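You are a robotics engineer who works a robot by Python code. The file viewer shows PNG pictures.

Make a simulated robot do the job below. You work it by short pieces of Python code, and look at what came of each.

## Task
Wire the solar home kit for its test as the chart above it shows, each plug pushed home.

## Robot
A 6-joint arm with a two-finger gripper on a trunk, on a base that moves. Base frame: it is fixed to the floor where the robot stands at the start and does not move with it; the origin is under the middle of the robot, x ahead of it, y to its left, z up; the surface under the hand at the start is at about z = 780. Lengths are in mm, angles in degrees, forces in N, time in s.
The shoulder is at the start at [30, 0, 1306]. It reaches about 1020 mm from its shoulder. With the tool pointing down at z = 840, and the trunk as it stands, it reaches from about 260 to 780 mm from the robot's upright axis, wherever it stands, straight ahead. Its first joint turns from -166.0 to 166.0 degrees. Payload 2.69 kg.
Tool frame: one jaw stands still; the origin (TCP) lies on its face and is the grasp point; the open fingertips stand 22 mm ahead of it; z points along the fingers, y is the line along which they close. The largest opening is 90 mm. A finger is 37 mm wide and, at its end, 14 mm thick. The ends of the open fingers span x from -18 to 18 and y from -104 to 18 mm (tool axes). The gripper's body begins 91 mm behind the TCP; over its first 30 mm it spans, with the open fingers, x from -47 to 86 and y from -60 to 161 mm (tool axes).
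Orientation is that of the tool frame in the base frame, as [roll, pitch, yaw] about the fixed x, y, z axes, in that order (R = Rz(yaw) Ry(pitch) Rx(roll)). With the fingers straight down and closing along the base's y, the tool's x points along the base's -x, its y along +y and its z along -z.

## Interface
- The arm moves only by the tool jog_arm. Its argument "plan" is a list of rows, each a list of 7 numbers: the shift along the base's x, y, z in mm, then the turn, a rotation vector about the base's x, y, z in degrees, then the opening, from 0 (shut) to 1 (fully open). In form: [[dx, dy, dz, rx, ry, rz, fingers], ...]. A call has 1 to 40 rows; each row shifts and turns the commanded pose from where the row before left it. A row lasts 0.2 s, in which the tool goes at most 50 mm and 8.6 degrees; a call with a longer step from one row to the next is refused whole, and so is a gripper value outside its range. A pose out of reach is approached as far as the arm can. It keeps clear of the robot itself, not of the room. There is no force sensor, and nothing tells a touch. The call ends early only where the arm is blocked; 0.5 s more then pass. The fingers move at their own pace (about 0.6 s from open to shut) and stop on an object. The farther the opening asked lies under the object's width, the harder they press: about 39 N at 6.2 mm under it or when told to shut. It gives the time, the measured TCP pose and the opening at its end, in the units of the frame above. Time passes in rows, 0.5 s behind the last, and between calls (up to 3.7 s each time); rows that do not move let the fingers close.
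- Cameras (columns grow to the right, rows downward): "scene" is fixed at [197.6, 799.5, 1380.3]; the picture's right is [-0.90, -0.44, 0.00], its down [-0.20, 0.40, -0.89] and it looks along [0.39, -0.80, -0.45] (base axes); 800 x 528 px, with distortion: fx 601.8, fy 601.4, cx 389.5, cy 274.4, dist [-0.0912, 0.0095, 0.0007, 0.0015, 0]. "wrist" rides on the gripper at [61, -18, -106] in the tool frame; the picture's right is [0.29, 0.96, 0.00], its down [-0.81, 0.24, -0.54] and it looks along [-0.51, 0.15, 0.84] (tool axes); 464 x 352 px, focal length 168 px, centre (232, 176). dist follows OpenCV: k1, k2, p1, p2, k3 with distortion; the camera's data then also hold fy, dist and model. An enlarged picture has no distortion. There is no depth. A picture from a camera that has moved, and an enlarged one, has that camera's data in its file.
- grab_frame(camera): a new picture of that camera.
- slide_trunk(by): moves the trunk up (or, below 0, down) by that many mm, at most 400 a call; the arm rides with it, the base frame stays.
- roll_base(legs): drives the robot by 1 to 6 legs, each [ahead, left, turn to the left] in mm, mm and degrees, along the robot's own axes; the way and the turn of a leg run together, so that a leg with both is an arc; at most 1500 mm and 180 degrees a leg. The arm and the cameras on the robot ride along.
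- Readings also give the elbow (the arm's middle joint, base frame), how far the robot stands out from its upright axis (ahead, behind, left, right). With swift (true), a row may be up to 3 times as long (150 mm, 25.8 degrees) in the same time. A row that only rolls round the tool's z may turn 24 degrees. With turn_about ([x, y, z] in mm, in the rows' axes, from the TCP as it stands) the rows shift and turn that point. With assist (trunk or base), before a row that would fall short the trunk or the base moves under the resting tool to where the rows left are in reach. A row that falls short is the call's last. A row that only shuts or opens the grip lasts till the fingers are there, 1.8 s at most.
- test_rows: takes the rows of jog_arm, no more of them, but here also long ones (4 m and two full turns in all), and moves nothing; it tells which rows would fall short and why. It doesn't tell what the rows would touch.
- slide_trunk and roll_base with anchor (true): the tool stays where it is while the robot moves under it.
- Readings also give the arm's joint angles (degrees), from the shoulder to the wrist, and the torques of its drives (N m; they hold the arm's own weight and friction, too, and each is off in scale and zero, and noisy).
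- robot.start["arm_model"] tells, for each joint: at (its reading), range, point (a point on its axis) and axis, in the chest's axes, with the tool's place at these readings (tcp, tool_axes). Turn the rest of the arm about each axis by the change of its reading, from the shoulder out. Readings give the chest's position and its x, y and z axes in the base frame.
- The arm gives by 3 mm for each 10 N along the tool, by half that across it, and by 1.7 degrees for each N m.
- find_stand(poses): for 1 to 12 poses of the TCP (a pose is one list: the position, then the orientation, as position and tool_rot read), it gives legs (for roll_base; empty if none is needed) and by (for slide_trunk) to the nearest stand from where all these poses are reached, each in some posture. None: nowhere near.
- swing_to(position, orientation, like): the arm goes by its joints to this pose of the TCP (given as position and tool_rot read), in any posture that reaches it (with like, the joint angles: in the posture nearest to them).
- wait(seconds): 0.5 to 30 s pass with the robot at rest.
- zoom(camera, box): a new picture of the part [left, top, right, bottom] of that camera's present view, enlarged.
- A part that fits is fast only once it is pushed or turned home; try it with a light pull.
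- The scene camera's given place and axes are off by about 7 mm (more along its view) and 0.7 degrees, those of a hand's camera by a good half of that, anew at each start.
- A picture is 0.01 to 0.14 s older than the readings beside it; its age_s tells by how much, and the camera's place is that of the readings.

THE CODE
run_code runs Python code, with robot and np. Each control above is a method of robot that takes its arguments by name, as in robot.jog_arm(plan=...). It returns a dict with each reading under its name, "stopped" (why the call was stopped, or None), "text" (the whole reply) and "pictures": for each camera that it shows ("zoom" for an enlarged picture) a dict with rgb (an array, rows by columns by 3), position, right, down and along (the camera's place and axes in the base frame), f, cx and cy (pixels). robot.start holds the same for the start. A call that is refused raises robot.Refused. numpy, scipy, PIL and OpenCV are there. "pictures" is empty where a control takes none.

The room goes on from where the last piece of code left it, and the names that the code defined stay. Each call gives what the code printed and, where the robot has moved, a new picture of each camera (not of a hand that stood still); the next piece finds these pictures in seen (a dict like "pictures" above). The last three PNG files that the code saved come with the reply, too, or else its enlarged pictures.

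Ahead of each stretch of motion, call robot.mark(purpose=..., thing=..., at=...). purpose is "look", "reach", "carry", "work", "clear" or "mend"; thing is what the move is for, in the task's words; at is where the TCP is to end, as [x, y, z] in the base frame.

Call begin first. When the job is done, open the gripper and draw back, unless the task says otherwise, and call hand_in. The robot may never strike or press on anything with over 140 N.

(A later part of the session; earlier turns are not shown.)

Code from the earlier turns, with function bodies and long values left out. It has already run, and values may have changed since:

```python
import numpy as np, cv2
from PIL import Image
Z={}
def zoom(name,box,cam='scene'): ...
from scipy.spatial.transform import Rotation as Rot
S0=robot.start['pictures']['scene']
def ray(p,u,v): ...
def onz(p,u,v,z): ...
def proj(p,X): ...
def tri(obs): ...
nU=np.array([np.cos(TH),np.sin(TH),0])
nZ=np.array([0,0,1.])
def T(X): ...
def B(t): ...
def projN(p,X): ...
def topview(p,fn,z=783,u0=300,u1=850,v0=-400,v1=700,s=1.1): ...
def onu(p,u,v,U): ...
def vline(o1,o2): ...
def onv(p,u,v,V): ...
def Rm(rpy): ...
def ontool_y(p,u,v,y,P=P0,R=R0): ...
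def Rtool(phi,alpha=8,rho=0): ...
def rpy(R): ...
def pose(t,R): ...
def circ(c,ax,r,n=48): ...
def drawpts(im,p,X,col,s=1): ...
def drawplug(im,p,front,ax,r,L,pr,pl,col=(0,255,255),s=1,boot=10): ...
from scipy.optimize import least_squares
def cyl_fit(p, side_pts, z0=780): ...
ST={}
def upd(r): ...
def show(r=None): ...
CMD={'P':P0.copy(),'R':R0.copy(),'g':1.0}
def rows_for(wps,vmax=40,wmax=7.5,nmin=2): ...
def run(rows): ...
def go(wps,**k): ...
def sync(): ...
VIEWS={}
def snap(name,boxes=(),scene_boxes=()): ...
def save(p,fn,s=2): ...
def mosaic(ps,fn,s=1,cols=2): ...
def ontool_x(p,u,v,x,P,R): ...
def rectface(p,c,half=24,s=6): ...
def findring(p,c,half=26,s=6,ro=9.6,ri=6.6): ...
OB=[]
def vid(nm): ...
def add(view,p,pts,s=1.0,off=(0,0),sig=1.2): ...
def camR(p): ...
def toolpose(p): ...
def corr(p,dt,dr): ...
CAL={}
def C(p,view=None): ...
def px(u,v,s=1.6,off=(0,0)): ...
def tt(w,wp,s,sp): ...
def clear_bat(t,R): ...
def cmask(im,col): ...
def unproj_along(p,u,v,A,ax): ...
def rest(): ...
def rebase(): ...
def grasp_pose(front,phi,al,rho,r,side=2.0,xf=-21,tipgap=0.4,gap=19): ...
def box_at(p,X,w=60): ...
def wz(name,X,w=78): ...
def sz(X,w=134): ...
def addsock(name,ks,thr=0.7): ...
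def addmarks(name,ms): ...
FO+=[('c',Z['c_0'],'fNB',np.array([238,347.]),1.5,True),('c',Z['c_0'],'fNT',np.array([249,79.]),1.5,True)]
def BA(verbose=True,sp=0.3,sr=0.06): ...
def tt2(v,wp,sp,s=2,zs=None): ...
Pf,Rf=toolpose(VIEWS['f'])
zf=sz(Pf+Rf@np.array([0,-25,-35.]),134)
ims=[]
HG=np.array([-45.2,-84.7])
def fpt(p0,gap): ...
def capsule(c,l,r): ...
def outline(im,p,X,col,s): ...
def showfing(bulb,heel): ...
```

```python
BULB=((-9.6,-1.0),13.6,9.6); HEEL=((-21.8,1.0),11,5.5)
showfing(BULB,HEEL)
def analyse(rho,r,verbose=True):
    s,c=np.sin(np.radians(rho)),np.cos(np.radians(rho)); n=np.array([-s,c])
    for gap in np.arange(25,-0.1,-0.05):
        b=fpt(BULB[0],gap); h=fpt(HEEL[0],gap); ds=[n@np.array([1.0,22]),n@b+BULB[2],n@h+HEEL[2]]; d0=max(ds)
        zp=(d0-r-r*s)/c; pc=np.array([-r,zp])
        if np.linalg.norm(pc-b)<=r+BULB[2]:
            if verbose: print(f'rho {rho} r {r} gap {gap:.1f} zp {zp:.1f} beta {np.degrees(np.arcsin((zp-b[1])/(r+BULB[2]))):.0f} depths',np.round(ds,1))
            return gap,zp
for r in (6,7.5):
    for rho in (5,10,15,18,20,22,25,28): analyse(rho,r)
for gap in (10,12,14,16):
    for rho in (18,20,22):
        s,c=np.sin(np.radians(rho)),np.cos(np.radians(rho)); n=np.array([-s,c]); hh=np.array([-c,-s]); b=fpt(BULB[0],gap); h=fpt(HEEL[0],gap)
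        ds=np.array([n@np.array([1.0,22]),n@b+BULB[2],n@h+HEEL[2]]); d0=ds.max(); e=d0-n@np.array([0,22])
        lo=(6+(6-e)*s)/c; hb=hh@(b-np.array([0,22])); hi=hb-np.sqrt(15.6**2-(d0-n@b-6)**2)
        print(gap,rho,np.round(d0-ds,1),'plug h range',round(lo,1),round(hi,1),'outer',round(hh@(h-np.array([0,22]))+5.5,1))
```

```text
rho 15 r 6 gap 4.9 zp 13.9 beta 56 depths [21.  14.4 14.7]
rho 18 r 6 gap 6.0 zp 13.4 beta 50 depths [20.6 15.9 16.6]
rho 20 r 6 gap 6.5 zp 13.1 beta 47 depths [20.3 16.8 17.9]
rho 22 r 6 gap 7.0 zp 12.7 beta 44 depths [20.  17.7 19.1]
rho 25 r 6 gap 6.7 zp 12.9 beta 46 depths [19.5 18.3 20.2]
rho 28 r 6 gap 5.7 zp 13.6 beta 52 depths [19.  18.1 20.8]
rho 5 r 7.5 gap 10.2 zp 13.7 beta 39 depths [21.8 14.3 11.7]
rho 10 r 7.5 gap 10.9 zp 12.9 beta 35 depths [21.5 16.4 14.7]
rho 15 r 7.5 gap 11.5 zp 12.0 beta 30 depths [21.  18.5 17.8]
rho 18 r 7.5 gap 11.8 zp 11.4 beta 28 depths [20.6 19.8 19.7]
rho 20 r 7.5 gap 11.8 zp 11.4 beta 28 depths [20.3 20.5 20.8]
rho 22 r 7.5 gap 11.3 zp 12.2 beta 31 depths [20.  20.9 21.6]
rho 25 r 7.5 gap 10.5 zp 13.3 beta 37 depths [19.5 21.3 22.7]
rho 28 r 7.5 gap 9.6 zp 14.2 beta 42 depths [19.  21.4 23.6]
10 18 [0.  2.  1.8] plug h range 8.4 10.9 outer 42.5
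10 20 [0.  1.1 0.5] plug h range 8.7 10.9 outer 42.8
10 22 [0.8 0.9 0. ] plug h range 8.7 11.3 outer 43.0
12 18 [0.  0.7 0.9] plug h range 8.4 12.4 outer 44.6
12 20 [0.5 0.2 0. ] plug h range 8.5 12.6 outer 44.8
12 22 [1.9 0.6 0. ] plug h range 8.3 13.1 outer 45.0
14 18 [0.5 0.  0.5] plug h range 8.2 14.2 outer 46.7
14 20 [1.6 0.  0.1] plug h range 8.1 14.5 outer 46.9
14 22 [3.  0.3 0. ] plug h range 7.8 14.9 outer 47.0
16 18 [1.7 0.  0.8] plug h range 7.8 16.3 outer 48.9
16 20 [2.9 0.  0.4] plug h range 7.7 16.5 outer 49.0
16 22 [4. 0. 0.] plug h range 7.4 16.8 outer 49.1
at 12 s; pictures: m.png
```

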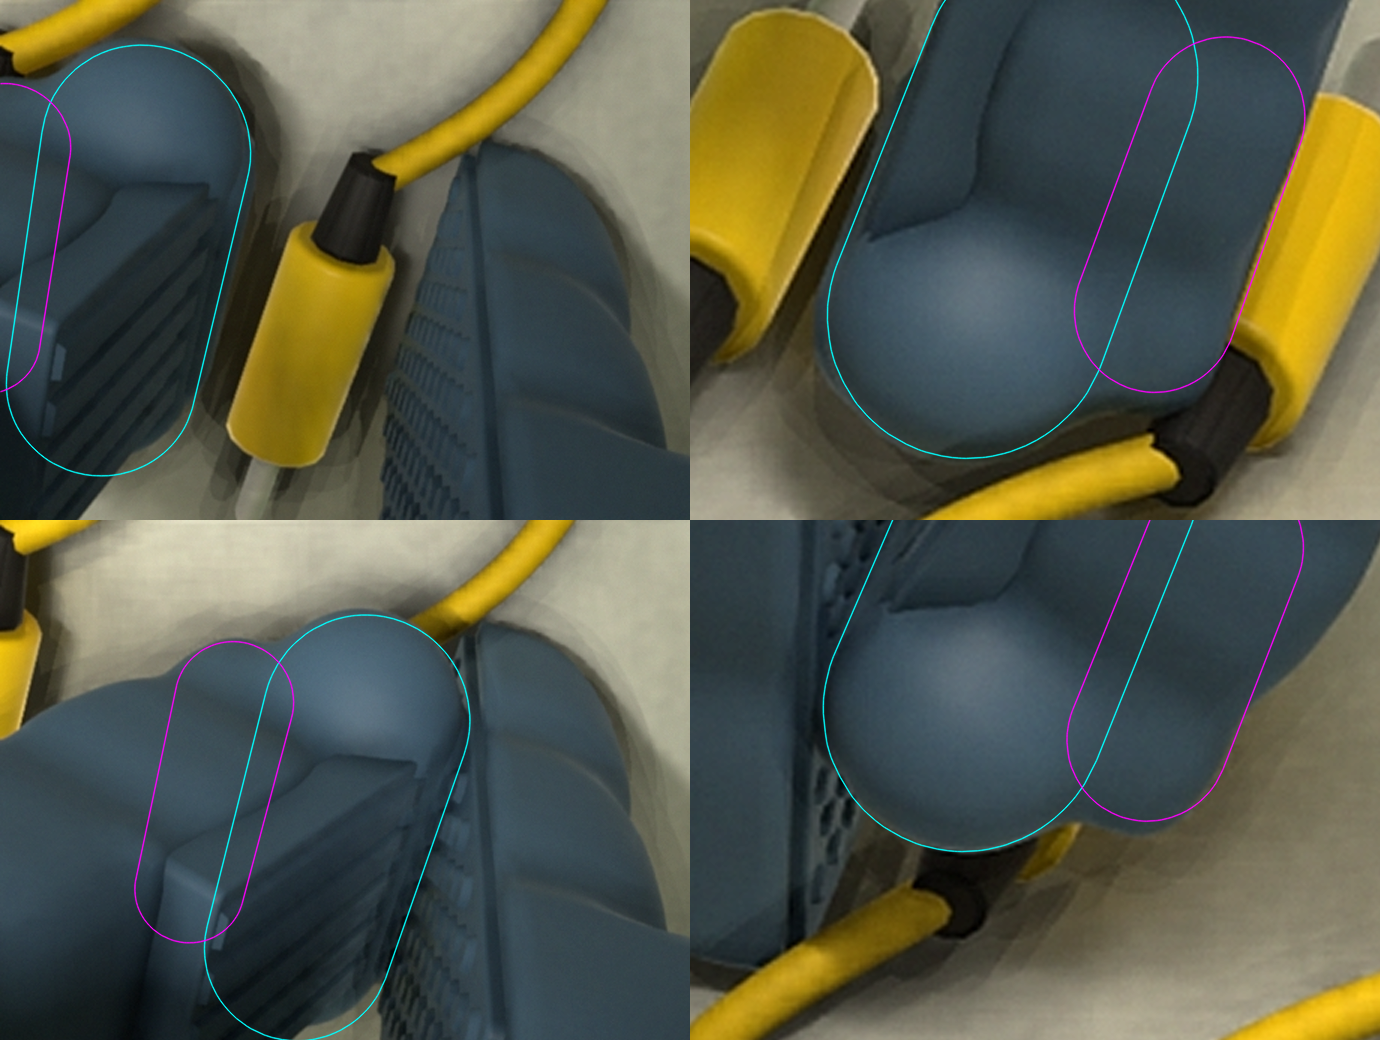

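```python
def tip_pose(front,phi,h,xf,rho,e=0.2,al=0,dphi=0):
    """TCP pose with the fixed finger's tip edge e above the mat, h left of the plug's axis, plug front at tool x = xf"""
    a=np.radians(phi); pd=B(np.array([np.cos(a),np.sin(a),0])); lf=np.cross(nZ,pd); R=Rtool(phi+dphi,al,rho)
    F=B(np.array([front[0],front[1],CAL['zmat']+e]))
    mid=F-13*pd+h*lf
    return mid-R@np.array([xf+13,0,22.]),R
for n,w,s in [('tip',(334,680),(339,196)),('boot',(497,222),(273,330))]:
    X,r=tri([(C(VIEWS['e_0']),*px(*w,2)),(C(Z['e_0']),*s)]); print(n,T(X),np.round(r,2)); 
    if n=='tip': a=T(X)
    else: b=T(X)
ax=(a-b)/np.linalg.norm(a-b); front=a-12.3*ax; phi=np.degrees(np.arctan2(ax[1],ax[0])); print(front,phi,Rf.T@(B(front)-Pf))
front=front+0.6*np.array([ax[1],-ax[0],0])
Pg,Rg=tip_pose(front,phi,12.3,-22.5,18); print(T(Pg))
robot.mark(purpose='mend',thing='yellow lead, plug for socket 2',at=[float(x) for x in Pg])
rebase(); G=13.5/90
rows=[[0,0,7,0,0,0,0]]; C0=dict(CMD); CMD['P']=CMD['P']+np.array([0,0,7]); CMD['g']=G
rows+=rows_for([(Pg+np.array([0,0,12]),Rg,G)],vmax=12,wmax=6,nmin=3); CMD.update(C0)
rows+=[[0,0,0,0,0,0,G],[0,0,-5,0,0,0,G],[0,0,-4.5,0,0,0,G],[0,0,-2.5,0,0,0,G]]
run(rows); rest()
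snap('g',boxes=[[175,130,265,198]],scene_boxes=[[300,345,400,411]])
save(VIEWS['g_0'],'m.png',2); save(Z['g_0'],'s0.png',1)
```

```text
tip [598.1 248.  784.5] [0.3 0.3]
boot [575.6 290.4 784.9] [0.1 0.1]
[592.3 258.8 784.6] -62.002013827882706 [-22.1 -11.1  16.6]
[586.1 281.  800.8]
   rest [589.26, 282.67, 802.09] rest-cmd [-0.82, -0.63, -0.52] rot [0.12, -0.16, -0.23]
stop None | t 14.9 | T [586.48, 283.99, 802.1] rot [164.3, 0.2, 103.8] gap 13.7 | q [-5.0, 52.7, 0.0, 110.3, 61.5, 2.5, 19.8] | tq [0.57, -26.45, 0.96, -3.95, -0.33, -0.11, -0.01] | chest [55.1, 71.0, 1165.0]
   meas-cmd (table) [0.37, 3.0, 1.34] rot [-1.26, 1.93, 0.3]
   rest [587.63, 282.68, 801.59] rest-cmd [1.52, 1.7, 0.83] rot [-1.39, 1.81, 0.3]
at 15 s; pictures: scene, wrist, m.png, s0.png
```

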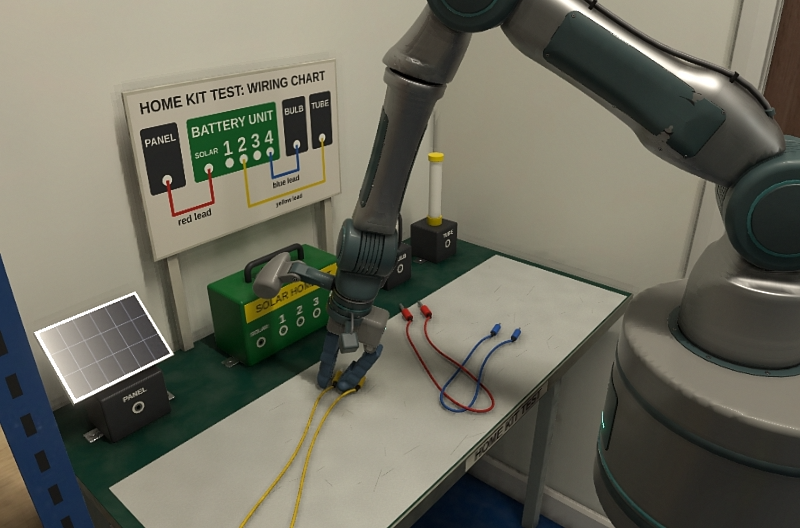

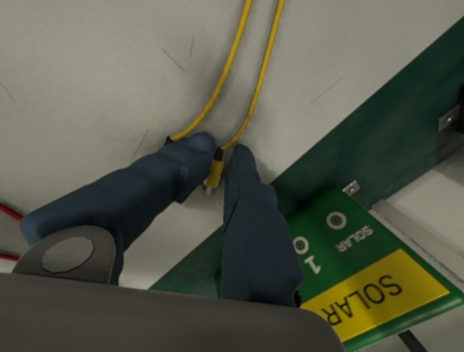

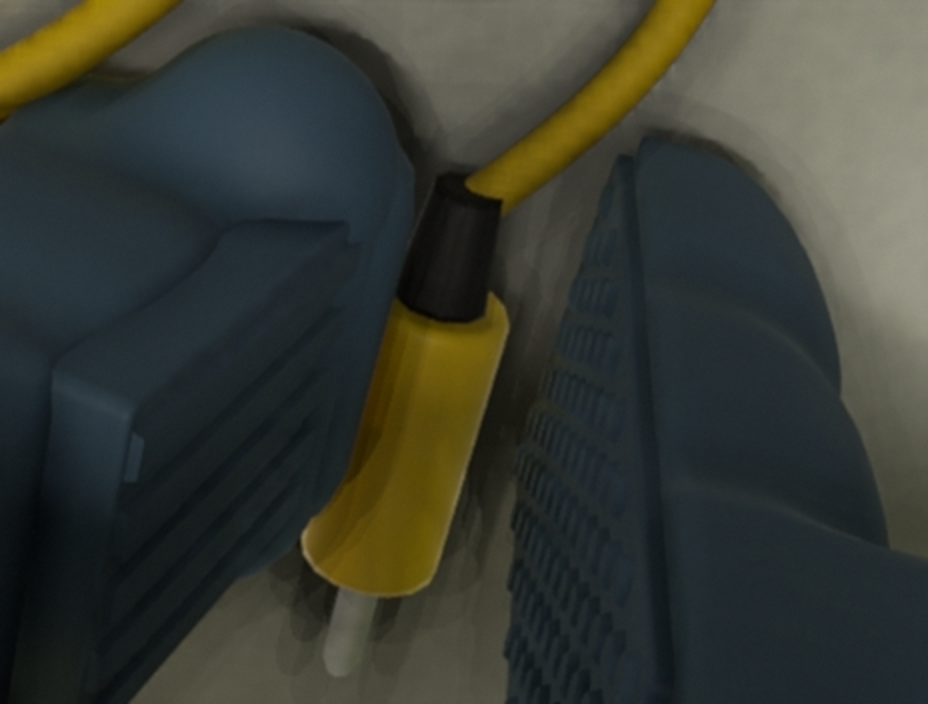

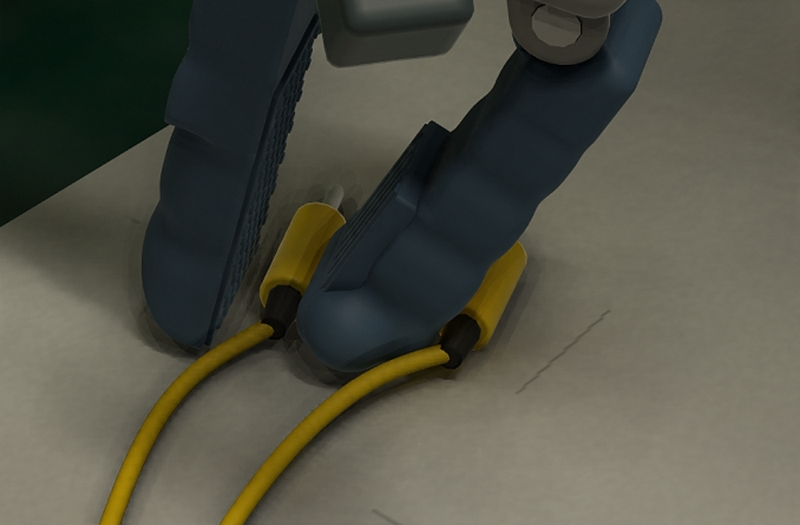

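```python
AM=robot.start['arm_model']; JA=np.array(AM['axis'],float); JP=np.array(AM['point'],float); JQ=np.array(AM['at'],float); JI=[0,1,3,4,5,6]
def fk(q):
    R=np.eye(3); t=np.zeros(3)
    for i in JI:
        Ri=cv2.Rodrigues(JA[i]/np.linalg.norm(JA[i])*np.radians(q[i]-JQ[i]))[0]; t=t+R@(JP[i]-Ri@JP[i]); R=R@Ri
    return R@np.array(AM['tcp'])+t, R@np.array(AM['tool_axes']).T
def ik(P,R,chest,q0=(0,45,0,100,0,35,0)):
    q0=np.array(q0,float)
    def f(x):
        q=q0.copy(); q[JI]=x; p,r=fk(q); return np.r_[p+chest-P,np.degrees(Rot.from_matrix(r@R.T).as_rotvec())*4,(x-q0[JI])*1e-3]
    s=least_squares(f,q0[JI]); return np.round(s.x),round(float(np.linalg.norm(s.fun[:6])),1)
ch=np.array(ST['r']['chest position']); print(ik(ST['Pr'],ST['Rr'],ch), ST['r']['trunk travel left (down, up)'])
PS={'YA':((586,281,801),Rtool(-62,0,24)),'YB':((551,263,801),Rtool(-62,0,24)),'BA':((468,-25,801),Rtool(-75,0,24)),'BB':((430,-35,801),Rtool(-75,0,24)),'RA':((625,35,801),Rtool(-31,0,20)),'RB':((605,0,801),Rtool(-31,0,20)),
 's2':((700,225,833),Rtool(0,0,15)),'s4':((700,145,833),Rtool(0,0,15)),'S':((700,315,833),Rtool(0,0,15)),'P':((700,546,833),Rtool(0,0,22)),'B':((700,-55,833),Rtool(0,0,10)),'T':((700,-226,833),Rtool(0,0,10))}
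for dz in (0,-120,-200):
    print('trunk',dz)
    for k,(t,R) in PS.items(): print('  ',k,*ik(B(np.array(t,float)),R,ch+np.array([0,0,dz])))
```

```text
(array([ -5.,  53., 110.,  58.,   3.,  23.]), 0.0) [-234.0, 306.0]
trunk 0
   YA [ -4.  53. 115. 161.  13. -81.] 0.0
   YB [ -3.  52. 122. -15. -18.  94.] 0.0
   BA [ 39.  50. 135. -33. -28.  83.] 0.0
   BB [ 43.  50. 139. -33. -32.  77.] 0.0
   RA [ 28.  57. 102.  52.  25. -31.] 0.0
   RB [ 32.  56. 104.  52.  25. -35.] 0.0
   s2 [  8.  61.  79.  24.  40. -12.] 0.0
   s4 [ 15.  61.  80.  23.  41. -19.] 0.0
   S [ 0. 63. 75. 23. 40. -3.] 0.0
   P [-15.  76.  48.  26.  48.  14.] 0.0
   B [ 31.  63.  73.  13.  47. -26.] 0.0
   T [ 44.  74.  51.  10.  61. -35.] 0.0
trunk -120
   YA [ -4.  37. 119.  91.   4. -10.] 0.0
   YB [ -3.  34. 126. -47.  -6. 127.] 0.0
   BA [ 39.  30. 140. -62. -17. 114.] 0.0
   BB [ 43.  28. 144. -59. -19. 106.] 0.0
   RA [ 28.  42. 105.  38.  32. -15.] 0.0
   RB [ 32.  42. 107.  38.  33. -20.] 0.0
   s2 [ 8. 50. 81. 20. 49. -7.] 0.0
   s4 [ 15.  49.  82.  20.  50. -14.] 0.0
   S [ 0. 52. 77. 20. 49.  2.] 0.0
   P [-15.  65.  52.  24.  55.  17.] 0.0
   B [ 31.  52.  75.  12.  56. -23.] 0.0
   T [ 44.  63.  53.   9.  69. -33.] 0.0
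trunk -200
   YA [ -4.  27. 119.  22.  11.  59.] 0.0
   YB [ -3.  24. 126.  33.   8.  47.] 0.0
   BA [ 39.  17. 139.  71.  16. -17.] 0.0
   BB [ 43.  14. 144.  75.  17. -26.] 0.0
   RA [ 28.  34. 105.  31.  39.  -6.] 0.0
   RB [ 32.  33. 107.  31.  40. -11.] 0.0
   s2 [ 8. 43. 80. 18. 57. -4.] 0.0
   s4 [ 15.  43.  81.  18.  58. -10.] 0.0
   S [ 0. 46. 75. 18. 57.  5.] 0.0
   P [-15.  59.  50.  22.  61.  21.] 0.0
   B [ 31.  46.  73.  11.  64. -21.] 0.0
   T [ 44.  58.  50.   9.  77. -32.] 0.0
at 15 s; pictures: none, as the robot has not moved
```

```python
robot.mark(purpose='mend',thing='yellow lead, plug for socket 2',at=[float(x) for x in Pg+np.array([0,0,18])])
run([[0,0,8,0,0,0,G],[0,0,10,0,0,0,G]])
show(upd(robot.slide_trunk(by=-210,anchor=True))); rest()
```

```text
stop None | t 16.4 | T [585.92, 284.15, 818.4] rot [164.1, 0.3, 103.9] gap 13.7 | q [-4.9, 50.6, 0.0, 111.3, 46.1, 3.2, 35.1] | tq [1.06, -26.49, 1.26, -4.28, -0.14, -0.29, -0.05] | chest [55.1, 71.0, 1165.0]
   meas-cmd (table) [-0.19, 3.17, -0.36] rot [-1.26, 1.71, 0.4]
stop None | t 20.1 | T [585.52, 282.09, 819.2] rot [164.3, 0.2, 103.9] gap 13.7 | q [-4.9, 26.1, 0.0, 112.2, 5.0, 25.9, 76.7] | tq [0.49, -21.71, 0.98, -8.25, -0.13, -0.58, -0.05] | chest [53.7, 71.4, 957.3]
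   rest [586.59, 282.23, 819.54] rest-cmd [0.48, 1.25, 0.77] rot [-1.38, 1.77, 0.31]
at 20 s; pictures: scene, wrist
```

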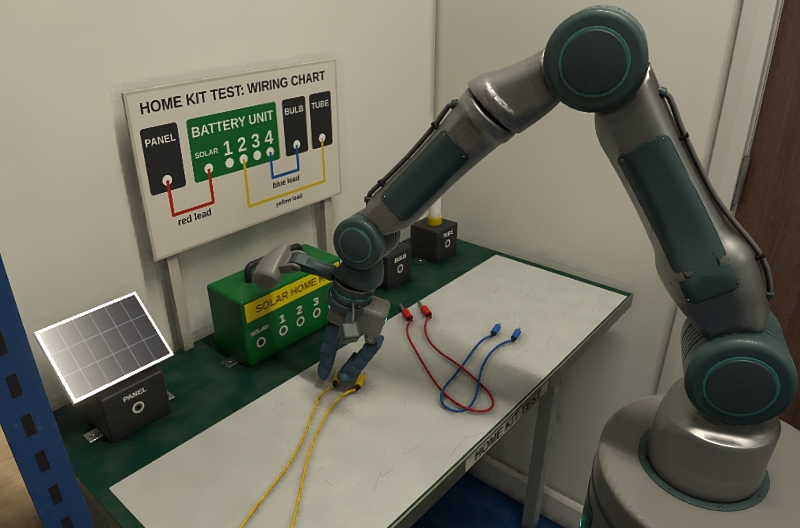

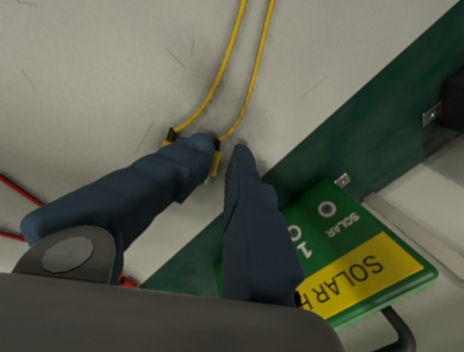

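```python
snap('h'); addsock('h','S1')
Pg,Rg=tip_pose(front,phi,12.0,-22.5,18,e=0.0)
robot.mark(purpose='reach',thing='yellow lead, plug for socket 2',at=[float(x) for x in Pg])
rebase()
go([(Pg+np.array([0,0,9]),Rg,G),(Pg,Rg,G)],vmax=7,nmin=3); P,R=rest()
print('tip',T(P+R@np.array([0,0,22.])), 'want',T(Pg+Rg@np.array([0,0,22.])))
snap('i',boxes=[[175,130,265,198]],scene_boxes=[[300,345,400,411]])
save(VIEWS['i_0'],'m.png',2); save(Z['i_0'],'s0.png',1)
```

```text
sock S [0.0, -0.27, 0.78] 0.9
  sock 1 [0.0, -0.19, 0.85] 0.71
   rest [586.59, 282.23, 819.54] rest-cmd [0.48, 1.25, 0.77] rot [-1.38, 1.77, 0.31]
stop None | t 21.4 | T [584.92, 281.62, 799.9] rot [162.0, -0.2, 103.4] gap 13.7 | q [-4.5, 27.3, 0.0, 114.7, 8.7, 20.2, 73.3] | tq [1.26, -19.67, 0.81, -6.33, -0.31, -0.38, -0.02] | chest [53.5, 71.4, 957.3]
   meas-cmd (table) [-0.93, 0.78, -0.66] rot [0.18, 0.09, -0.1]
   rest [585.34, 281.26, 800.49] rest-cmd [-0.51, 0.42, -0.08] rot [0.17, -0.06, -0.11]
tip [591.4 284.5 779.6] want [591.8 284.  779.6]
at 21 s; pictures: scene, wrist, m.png, s0.png
```

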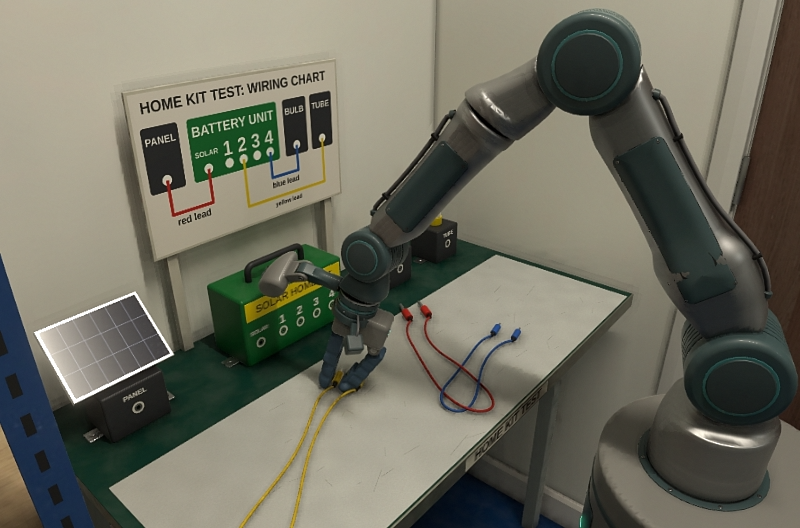

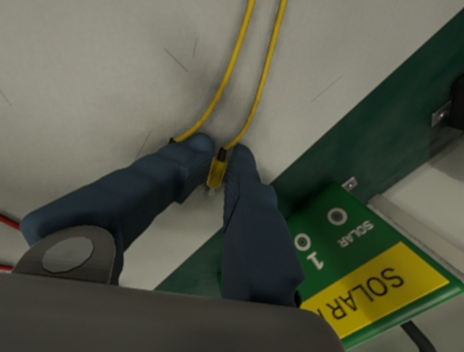

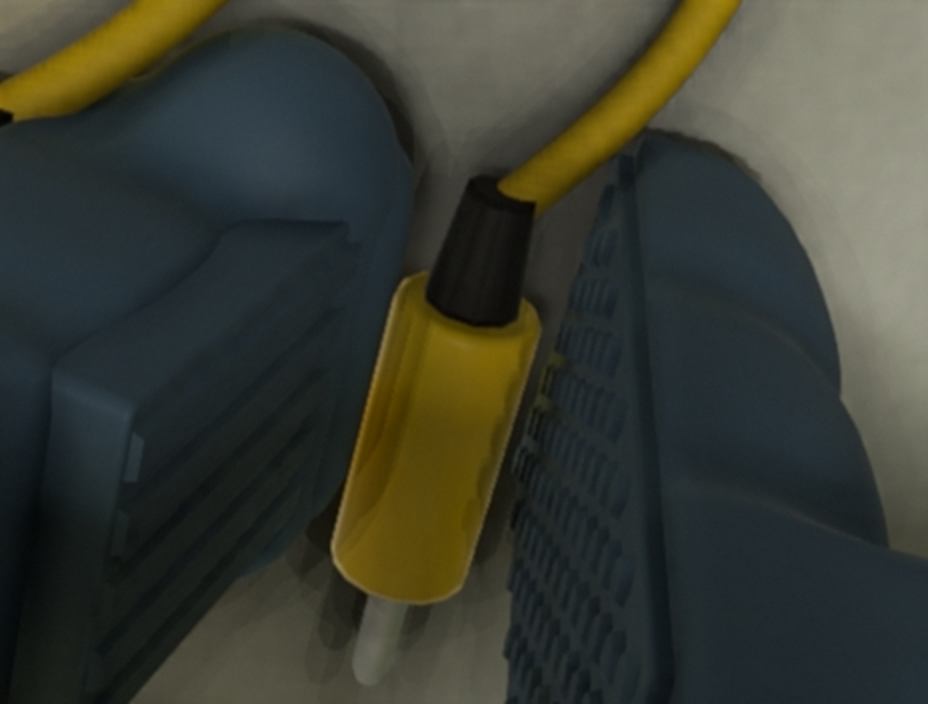

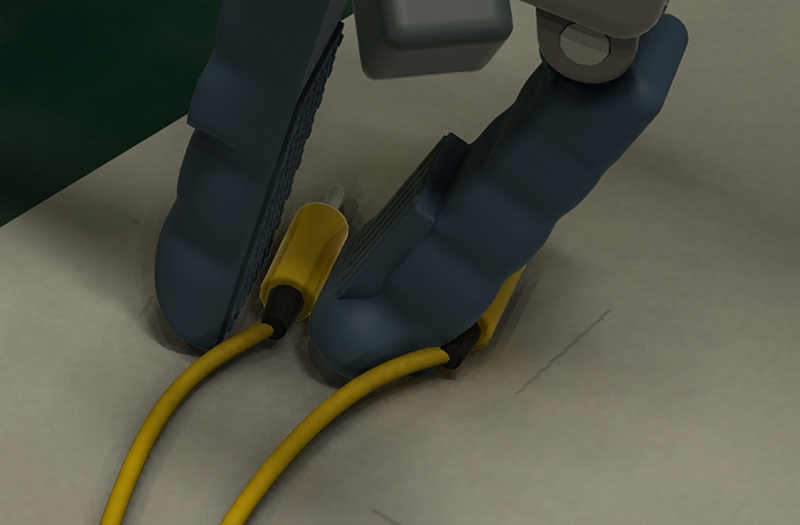

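```python
def roll_rows(drho,n,g,dz=0.0,piv=(0,0,22.)):
    R=CMD['R'].copy(); P=CMD['P'].copy(); axr=-R[:,0]; pv=P+R@np.array(piv); rows=[]
    for i in range(n):
        dR=Rot.from_rotvec(axr*np.radians(drho/n)).as_matrix(); Pn=pv+dR@(P-pv)
        rows.append([float(x) for x in list(Pn-P+np.array([0,0,dz/n]))+list(axr*drho/n)+[g]]); P=Pn
    return rows
G2=9.7/90
run([[0,0,0,0,0,0,G2]]+roll_rows(6,2,G2,-0.3)); P,R=rest()
print('tip',T(P+R@np.array([0,0,22.])))
snap('j',boxes=[[175,130,265,198]],scene_boxes=[[300,345,400,411]])
save(VIEWS['j_0'],'m.png',2); save(Z['j_0'],'s0.png',1)
```

```text
stop None | t 22.6 | T [582.29, 280.22, 799.7] rot [155.9, -0.1, 103.6] gap 9.4 | q [-4.0, 25.9, 0.0, 119.5, 21.1, 11.4, 60.6] | tq [1.72, -19.67, 0.82, -7.16, -0.13, -0.43, -0.1] | chest [52.3, 70.7, 957.0]
   meas-cmd (table) [-1.66, 0.38, 0.26] rot [0.14, -0.04, 0.1]
   rest [581.78, 280.79, 800.18] rest-cmd [-2.17, 0.96, 0.74] rot [0.09, 0.1, -0.06]
tip [589.6 285.  780.1]
at 24 s; pictures: scene, wrist, m.png, s0.png
```

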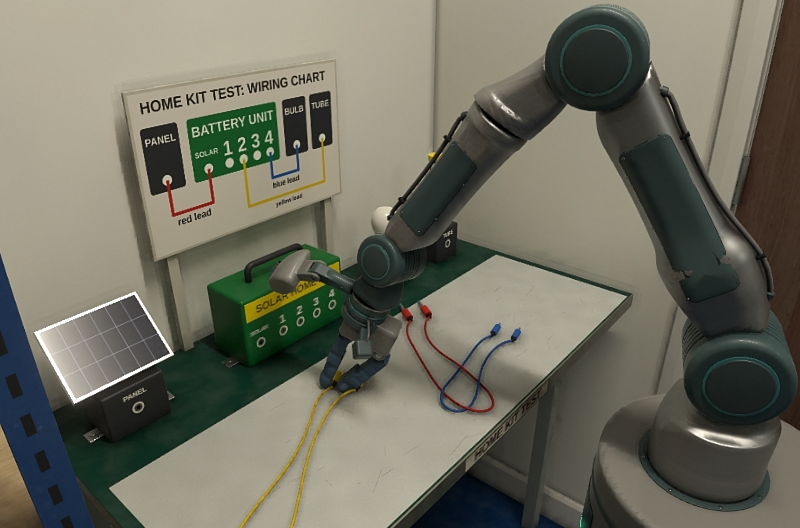

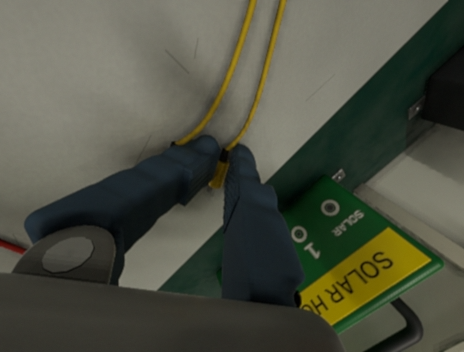

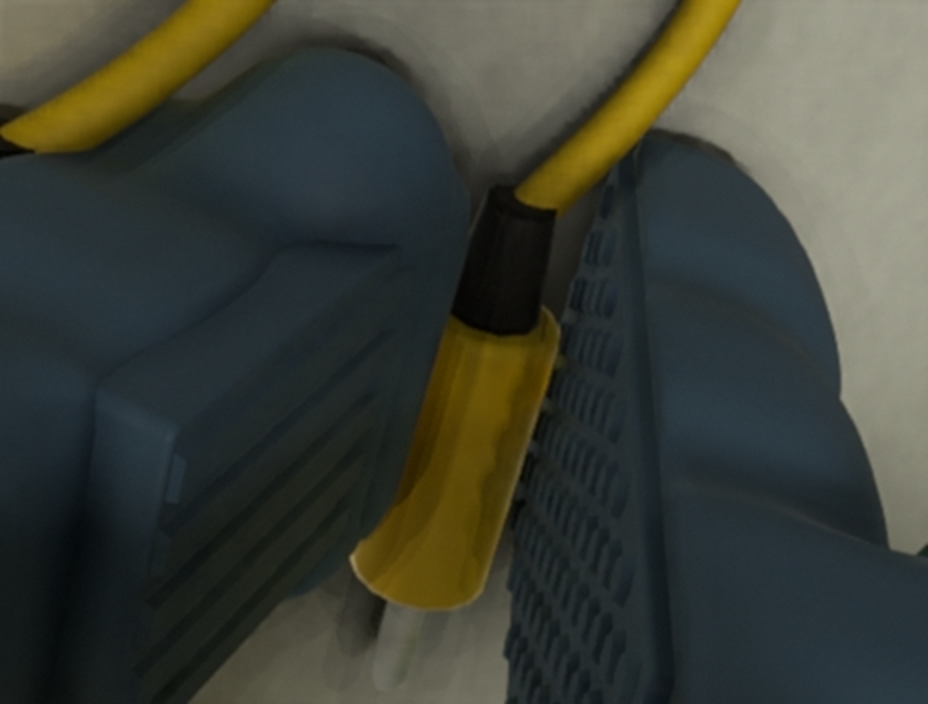

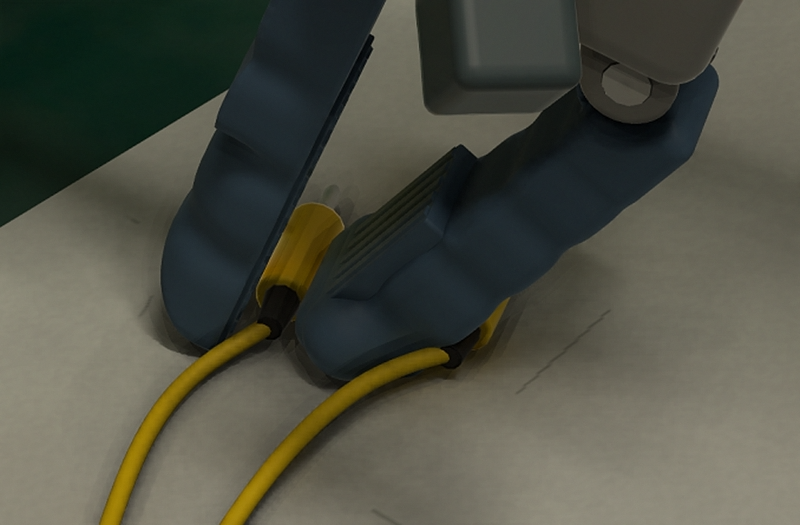

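```python
run([[0,0,-0.5,0,0,0,G2],[0,0,0,0,0,0,0]]); P,R=rest()
print('tip',T(P+R@np.array([0,0,22.])))
snap('k',boxes=[[175,130,265,198]],scene_boxes=[[300,345,400,411]])
save(VIEWS['k_0'],'m.png',2); save(Z['k_0'],'s0.png',1)
```

```text
stop None | t 28.2 | T [582.31, 280.12, 799.4] rot [155.9, -0.1, 103.2] gap 7.5 | q [-4.1, 26.0, 0.0, 119.4, 20.3, 11.5, 61.6] | tq [1.6, -18.08, 0.65, -5.68, -0.23, -0.39, 0.0] | chest [52.3, 70.7, 957.0]
   meas-cmd (table) [-1.64, 0.29, 0.46] rot [0.14, -0.04, -0.3]
   rest [583.67, 280.12, 800.16] rest-cmd [-0.28, 0.29, 1.23] rot [0.02, 0.07, -0.13]
tip [591.6 284.3 780.1]
at 28 s; pictures: scene, wrist, m.png, s0.png
```

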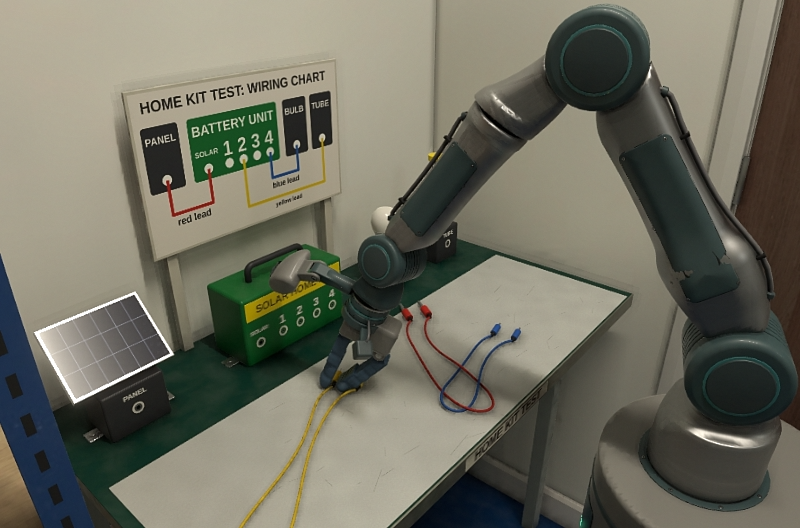

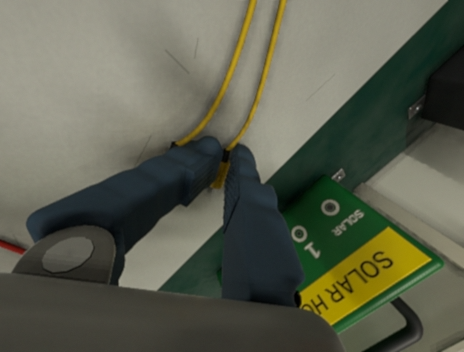

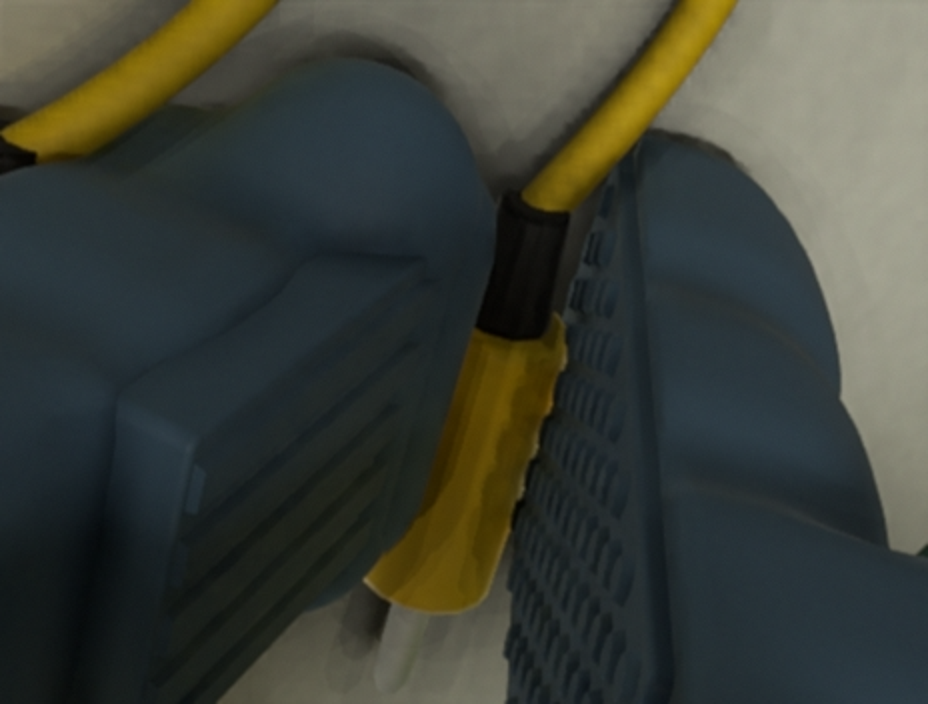

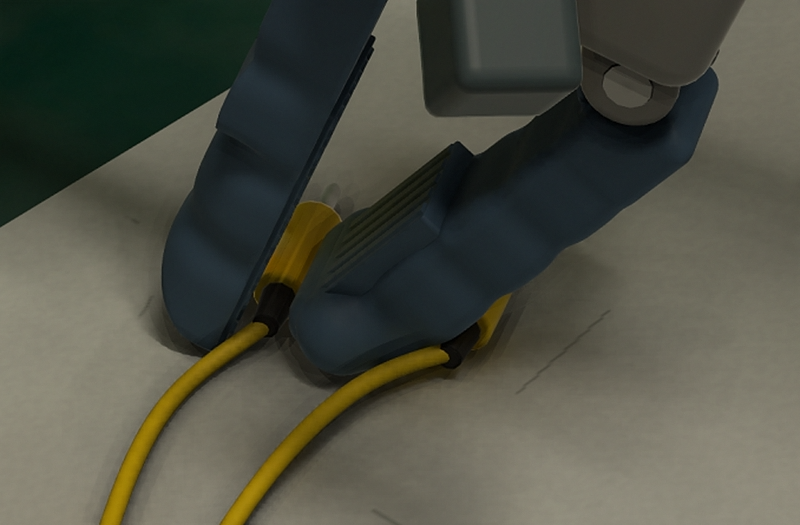

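```python
for v in 'hijk':
    P,R=toolpose(VIEWS[v]); out=[]
    for k in 'S1':
        uv,c,sc,im=findring(C(VIEWS[v]),CAL['X']['s'+k],half=17); out.append((np.round(uv,2).tolist(),np.round(c-CAL['X']['s'+k],2).tolist(),round(sc,2)))
    print(v,np.round(T(P),2).tolist(),out)
a_=Z['j_0']['rgb'][20:330,150:330].astype('f4').mean(2); b_=Z['k_0']['rgb'][20:330,150:330].astype('f4').mean(2)
print('scene shift of fixed finger',cv2.phaseCorrelate(a_,b_))
addsock('k','S')
qF=wz('k',B((CAL['X']['mF1']+CAL['X']['mF2'])/2))
Pk,Rk=toolpose(VIEWS['k'])
def hand_overlay(view,q,F,axt,r=6,L=26,pr=1.75,pl=14,s=2):
    P,R=toolpose(VIEWS[view]); p=C(q); im=cv2.resize(p['rgb'],None,fx=s,fy=s,interpolation=cv2.INTER_CUBIC); im=np.clip(im*1.4,0,255).astype(np.uint8)
    drawplug(im,p,P+R@np.array(F),R@np.array(axt),r,L,pr,pl,s=s); return im
def ontool_z(p,u,v,z,P,R):
    o,d=ray(p,u,v); o=R.T@(o-P); d=R.T@d; return o+d*(z-o[2])/d[2]
for z in (12.5,13.1,13.7): print(z,'tip',np.round(ontool_z(C(VIEWS['k_0']),*px(390,678,2),z,Pk,Rk),2).tolist(),'boot',np.round(ontool_z(C(VIEWS['k_0']),*px(537,203,2),z,Pk,Rk),2).tolist())
im=hand_overlay('k',VIEWS['k_0'],(-23.7,-5.8,13.1),(-1,0,0)); Image.fromarray(im).save('m.png')
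im=hand_overlay('k',Z['k_0'],(-23.7,-5.8,13.1),(-1,0,0),s=2)
for k,f in CAL['F'].items(): drawpts(im,C(Z['k_0']),circ(Pk+Rk@f,S0['along'],0.5),(255,0,0),2)
Image.fromarray(im[50:850,250:1050]).save('s0.png')
```

```text
h [586.59, 282.23, 819.54] [([326.31, 208.54], [0.0, -0.26, 0.14], 0.84), ([293.38, 232.35], [0.0, 0.04, 0.22], 0.59)]
i [585.34, 281.26, 800.49] [([336.54, 215.89], [0.0, -0.05, -0.64], 0.84), ([301.8, 241.55], [0.0, -0.28, -0.65], 0.85)]
j [581.85, 280.78, 800.09] [([329.43, 207.21], [0.0, 0.34, -1.12], 0.85), ([298.24, 233.65], [0.0, -0.27, -1.02], 0.83)]
k [583.67, 280.12, 800.16] [([329.62, 206.92], [0.0, -0.06, -0.34], 0.83), ([298.47, 233.35], [0.0, -0.2, -0.19], 0.83)]
scene shift of fixed finger ((0.5881436424177764, -0.23890065518978076), 0.7544151324696011)
  sock S [0.0, -0.12, 0.28] 0.9
12.5 tip [-35.45, -6.2, 12.5] boot [13.39, -6.23, 12.5]
13.1 tip [-35.95, -6.13, 13.1] boot [13.13, -6.17, 13.1]
13.7 tip [-36.44, -6.07, 13.7] boot [12.87, -6.1, 13.7]
at 28 s; pictures: m.png, s0.png
```

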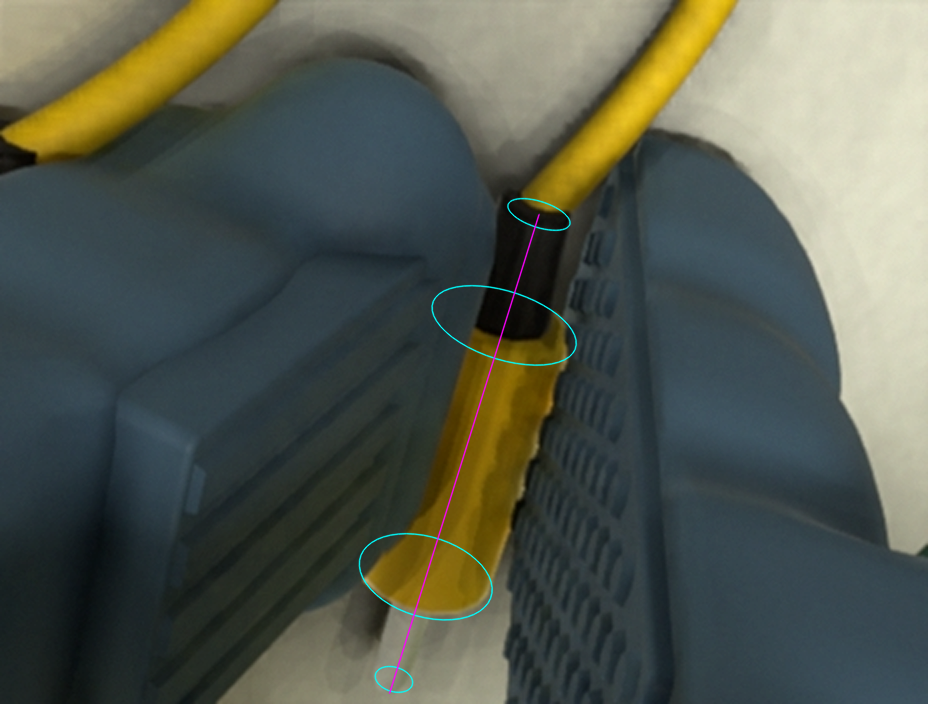

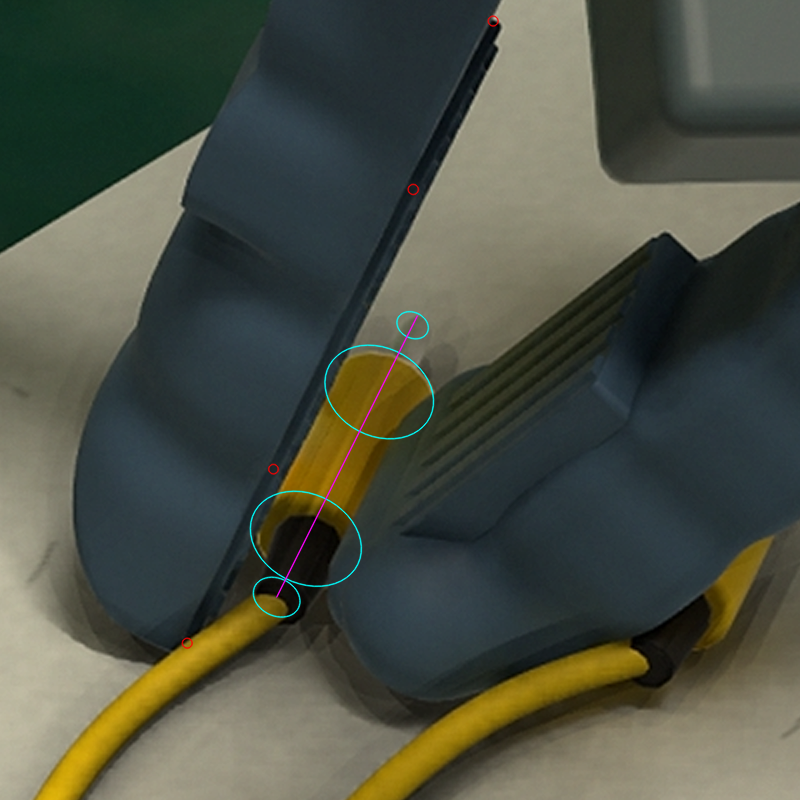

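```python
OB.append(('k',VIEWS['k_0'],'dummy',np.zeros(2),1)); OB.pop()
FO+=[('k',Z['k_0'],'fNB',np.array([(190+250)/2,(637+50)/2]),3,True)]
BA(sp=0.8,sr=0.08)
PLUG=dict(F=np.array([-23.4,-6.15,13.3]),ax=np.array([-1.,0,0]),pl=14,r=6,L=26,pr=1.75)
def phi_face(): return -np.degrees(CAL['k']/1000)
def ins_pose(k,dist,rho,off=(0,0)):
    """TCP pose with the pin's tip dist before socket k"""
    R=Rtool(phi_face(),0,rho); want=-R[:,0]; have=R@PLUG['ax']; c=np.cross(have,want)
    R=Rot.from_rotvec(c).as_matrix()@R
    tip=B(CAL['X']['s'+k]+np.array([0,off[0],off[1]]))-want*dist
    return tip-R@(PLUG['F']+PLUG['ax']*PLUG['pl']),R
Pi,Ri=ins_pose('2',12,20); print(T(Pi),clear_bat(T(Pi),Ri))
robot.mark(purpose='carry',thing='yellow plug to socket 2',at=[float(x) for x in Pi])
CMD['P']=CMD['P']+B(np.array([-0.9,0.3,0.3]))*0
P1=CMD['P']+np.array([0,0,22]); 
go([(P1,CMD['R'],0),(Pi-25*nU+np.array([0,0,6]),Rtool(-8,0,20),0),(Pi,Ri,0)],vmax=22,wmax=7); rest()
snap('l',boxes=[[175,150,265,218]],scene_boxes=[[270,270,400,356]])
save(VIEWS['l_0'],'m.png',2); save(Z['l_0'],'s0.png',1)
```

```text
cost 16.4 n 68
scene [-3.69, -4.98, 1.56, -0.29, -0.13, 0.41] [2.38, 1.53, 3.12, 0.07, 0.12, 0.09]
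wrist [0.61, -1.55, -6.66, -0.4, 0.57, 0.2] [0.67, 0.78, 1.18, 0.08, 0.09, 0.12]
zmat,u,k,zs [779.81, 723.95, 5.86, 820.15] [0.91, 0.75, 2.44, 0.91]
  a [-0.26, 0.47, -0.56, -0.06, -0.0, -0.01]
  b [0.01, 0.18, 0.64, -0.02, -0.03, 0.0]
  c [-0.01, -0.18, -0.2, 0.02, 0.03, 0.04]
  h [-0.14, -0.42, 0.18, 0.02, -0.01, 0.0]
  k [-0.07, 0.04, -0.06, 0.01, -0.01, -0.02]
  w0 [0.34, -0.06, 0.01, 0.01, 0.02, -0.01]
  s1 [724.33, 264.85, 820.16] [0.82, 0.81, 0.91]
  s2 [724.09, 224.8, 820.14] [0.78, 0.75, 0.91]
  s3 [723.85, 184.74, 820.13] [0.74, 0.71, 0.91]
  s4 [723.61, 144.63, 820.13] [0.72, 0.67, 0.91]
  sB [722.55, -55.87, 820.14] [0.79, 0.71, 0.91]
  sP [726.01, 545.45, 820.16] [1.31, 1.36, 0.91]
  sS [724.63, 314.94, 820.14] [0.88, 0.88, 0.91]
  sT [721.5, -226.15, 820.17] [1.03, 0.9, 0.91]
{'fFB': [-17.08, 0.57, 23.14], 'fFT': [-15.35, 0.67, -44.35], 'fNB': [15.38, 0.32, 20.93], 'fNT': [16.13, 0.18, -45.6]}
big []
[674.7 226.3 834.7] [ 64.6  59.9 319.7]
stop None | t 31.8 | T [674.98, 226.52, 835.2] rot [160.0, -0.4, 165.3] gap 7.5 | q [9.2, 39.2, 0.0, 86.4, 24.5, 55.2, -8.8] | tq [1.01, -27.27, 0.98, -9.05, 0.23, 0.16, -0.1] | chest [54.4, 71.2, 957.0]
   meas-cmd (table) [0.29, 0.19, 0.46] rot [0.0, 0.4, 0.14]
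   rest [675.61, 225.46, 833.67] rest-cmd [0.91, -0.86, -1.07] rot [0.05, 0.46, 0.07]
at 32 s; pictures: scene, wrist, m.png, s0.png
```

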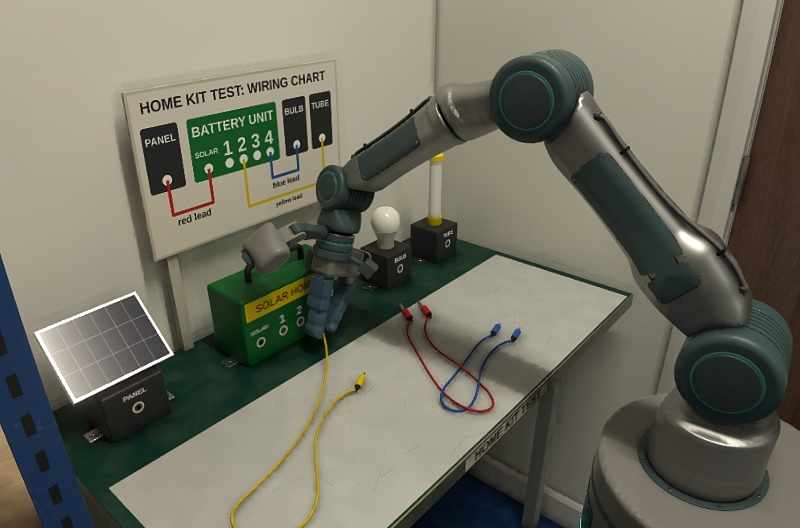

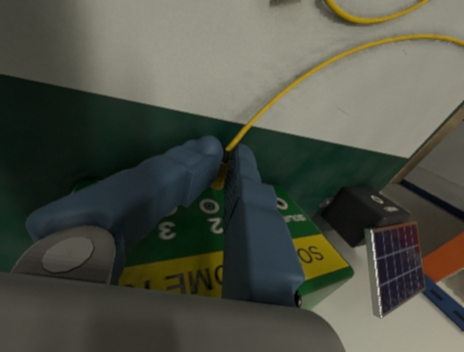

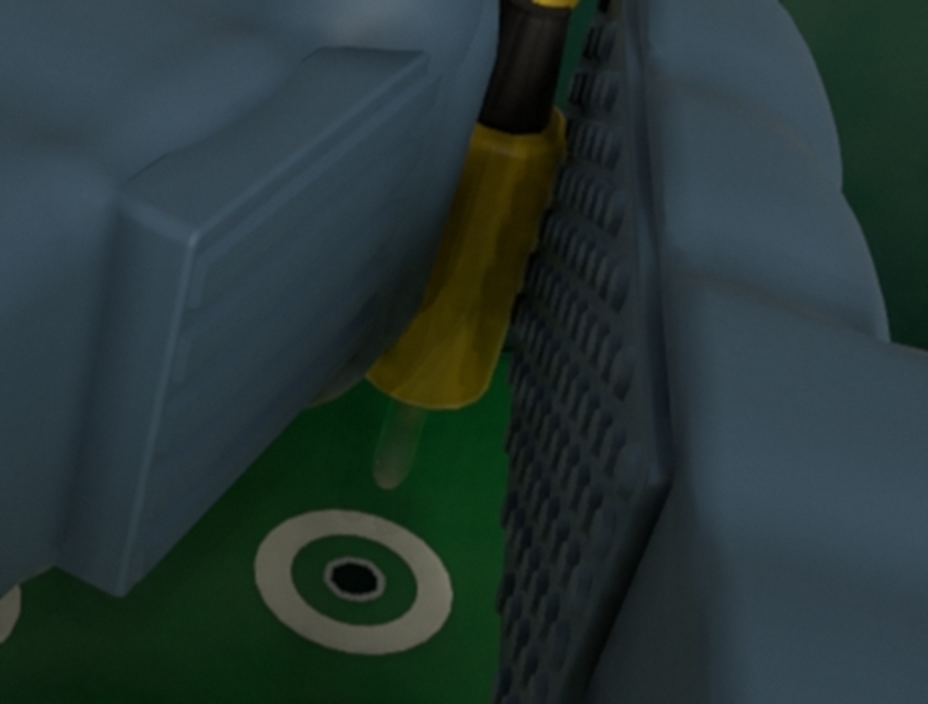

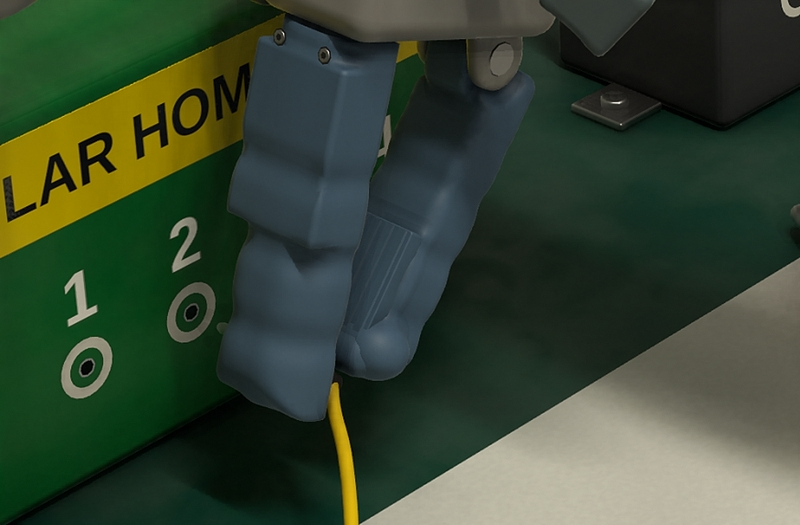

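```python
def tipview(name,k,show_=True):
    P,R=toolpose(VIEWS[name]); tip=P+R@(PLUG['F']+PLUG['ax']*(PLUG['pl']-PLUG['pr'])); S=B(CAL['X']['s'+k]); mid=(tip+S)/2
    qw=wz(name,mid,50); qs=sz(mid,44); VIEWS[name+'_w']=qw; Z[name+'_s']=qs
    ims=[]
    for q,s in ((qw,1.5),(qs,1.0)):
        im=cv2.resize(q['rgb'],None,fx=s,fy=s,interpolation=cv2.INTER_CUBIC); g=110/np.percentile(im,80); im=np.clip(im*g,0,255).astype(np.uint8)
        ims.append(im[:525])
    Image.fromarray(np.hstack(ims)).save('m.png')
    print('pred wrist tip',(proj(C(qw),tip)+.5)*1.5-.5,'scene tip',proj(C(qs),tip)+[696,0])
    return qw,qs
qw,qs=tipview('l','2')
```

```text
pred wrist tip [374.1 195.4] scene tip [1135.7  285.4]
at 32 s; pictures: m.png
```

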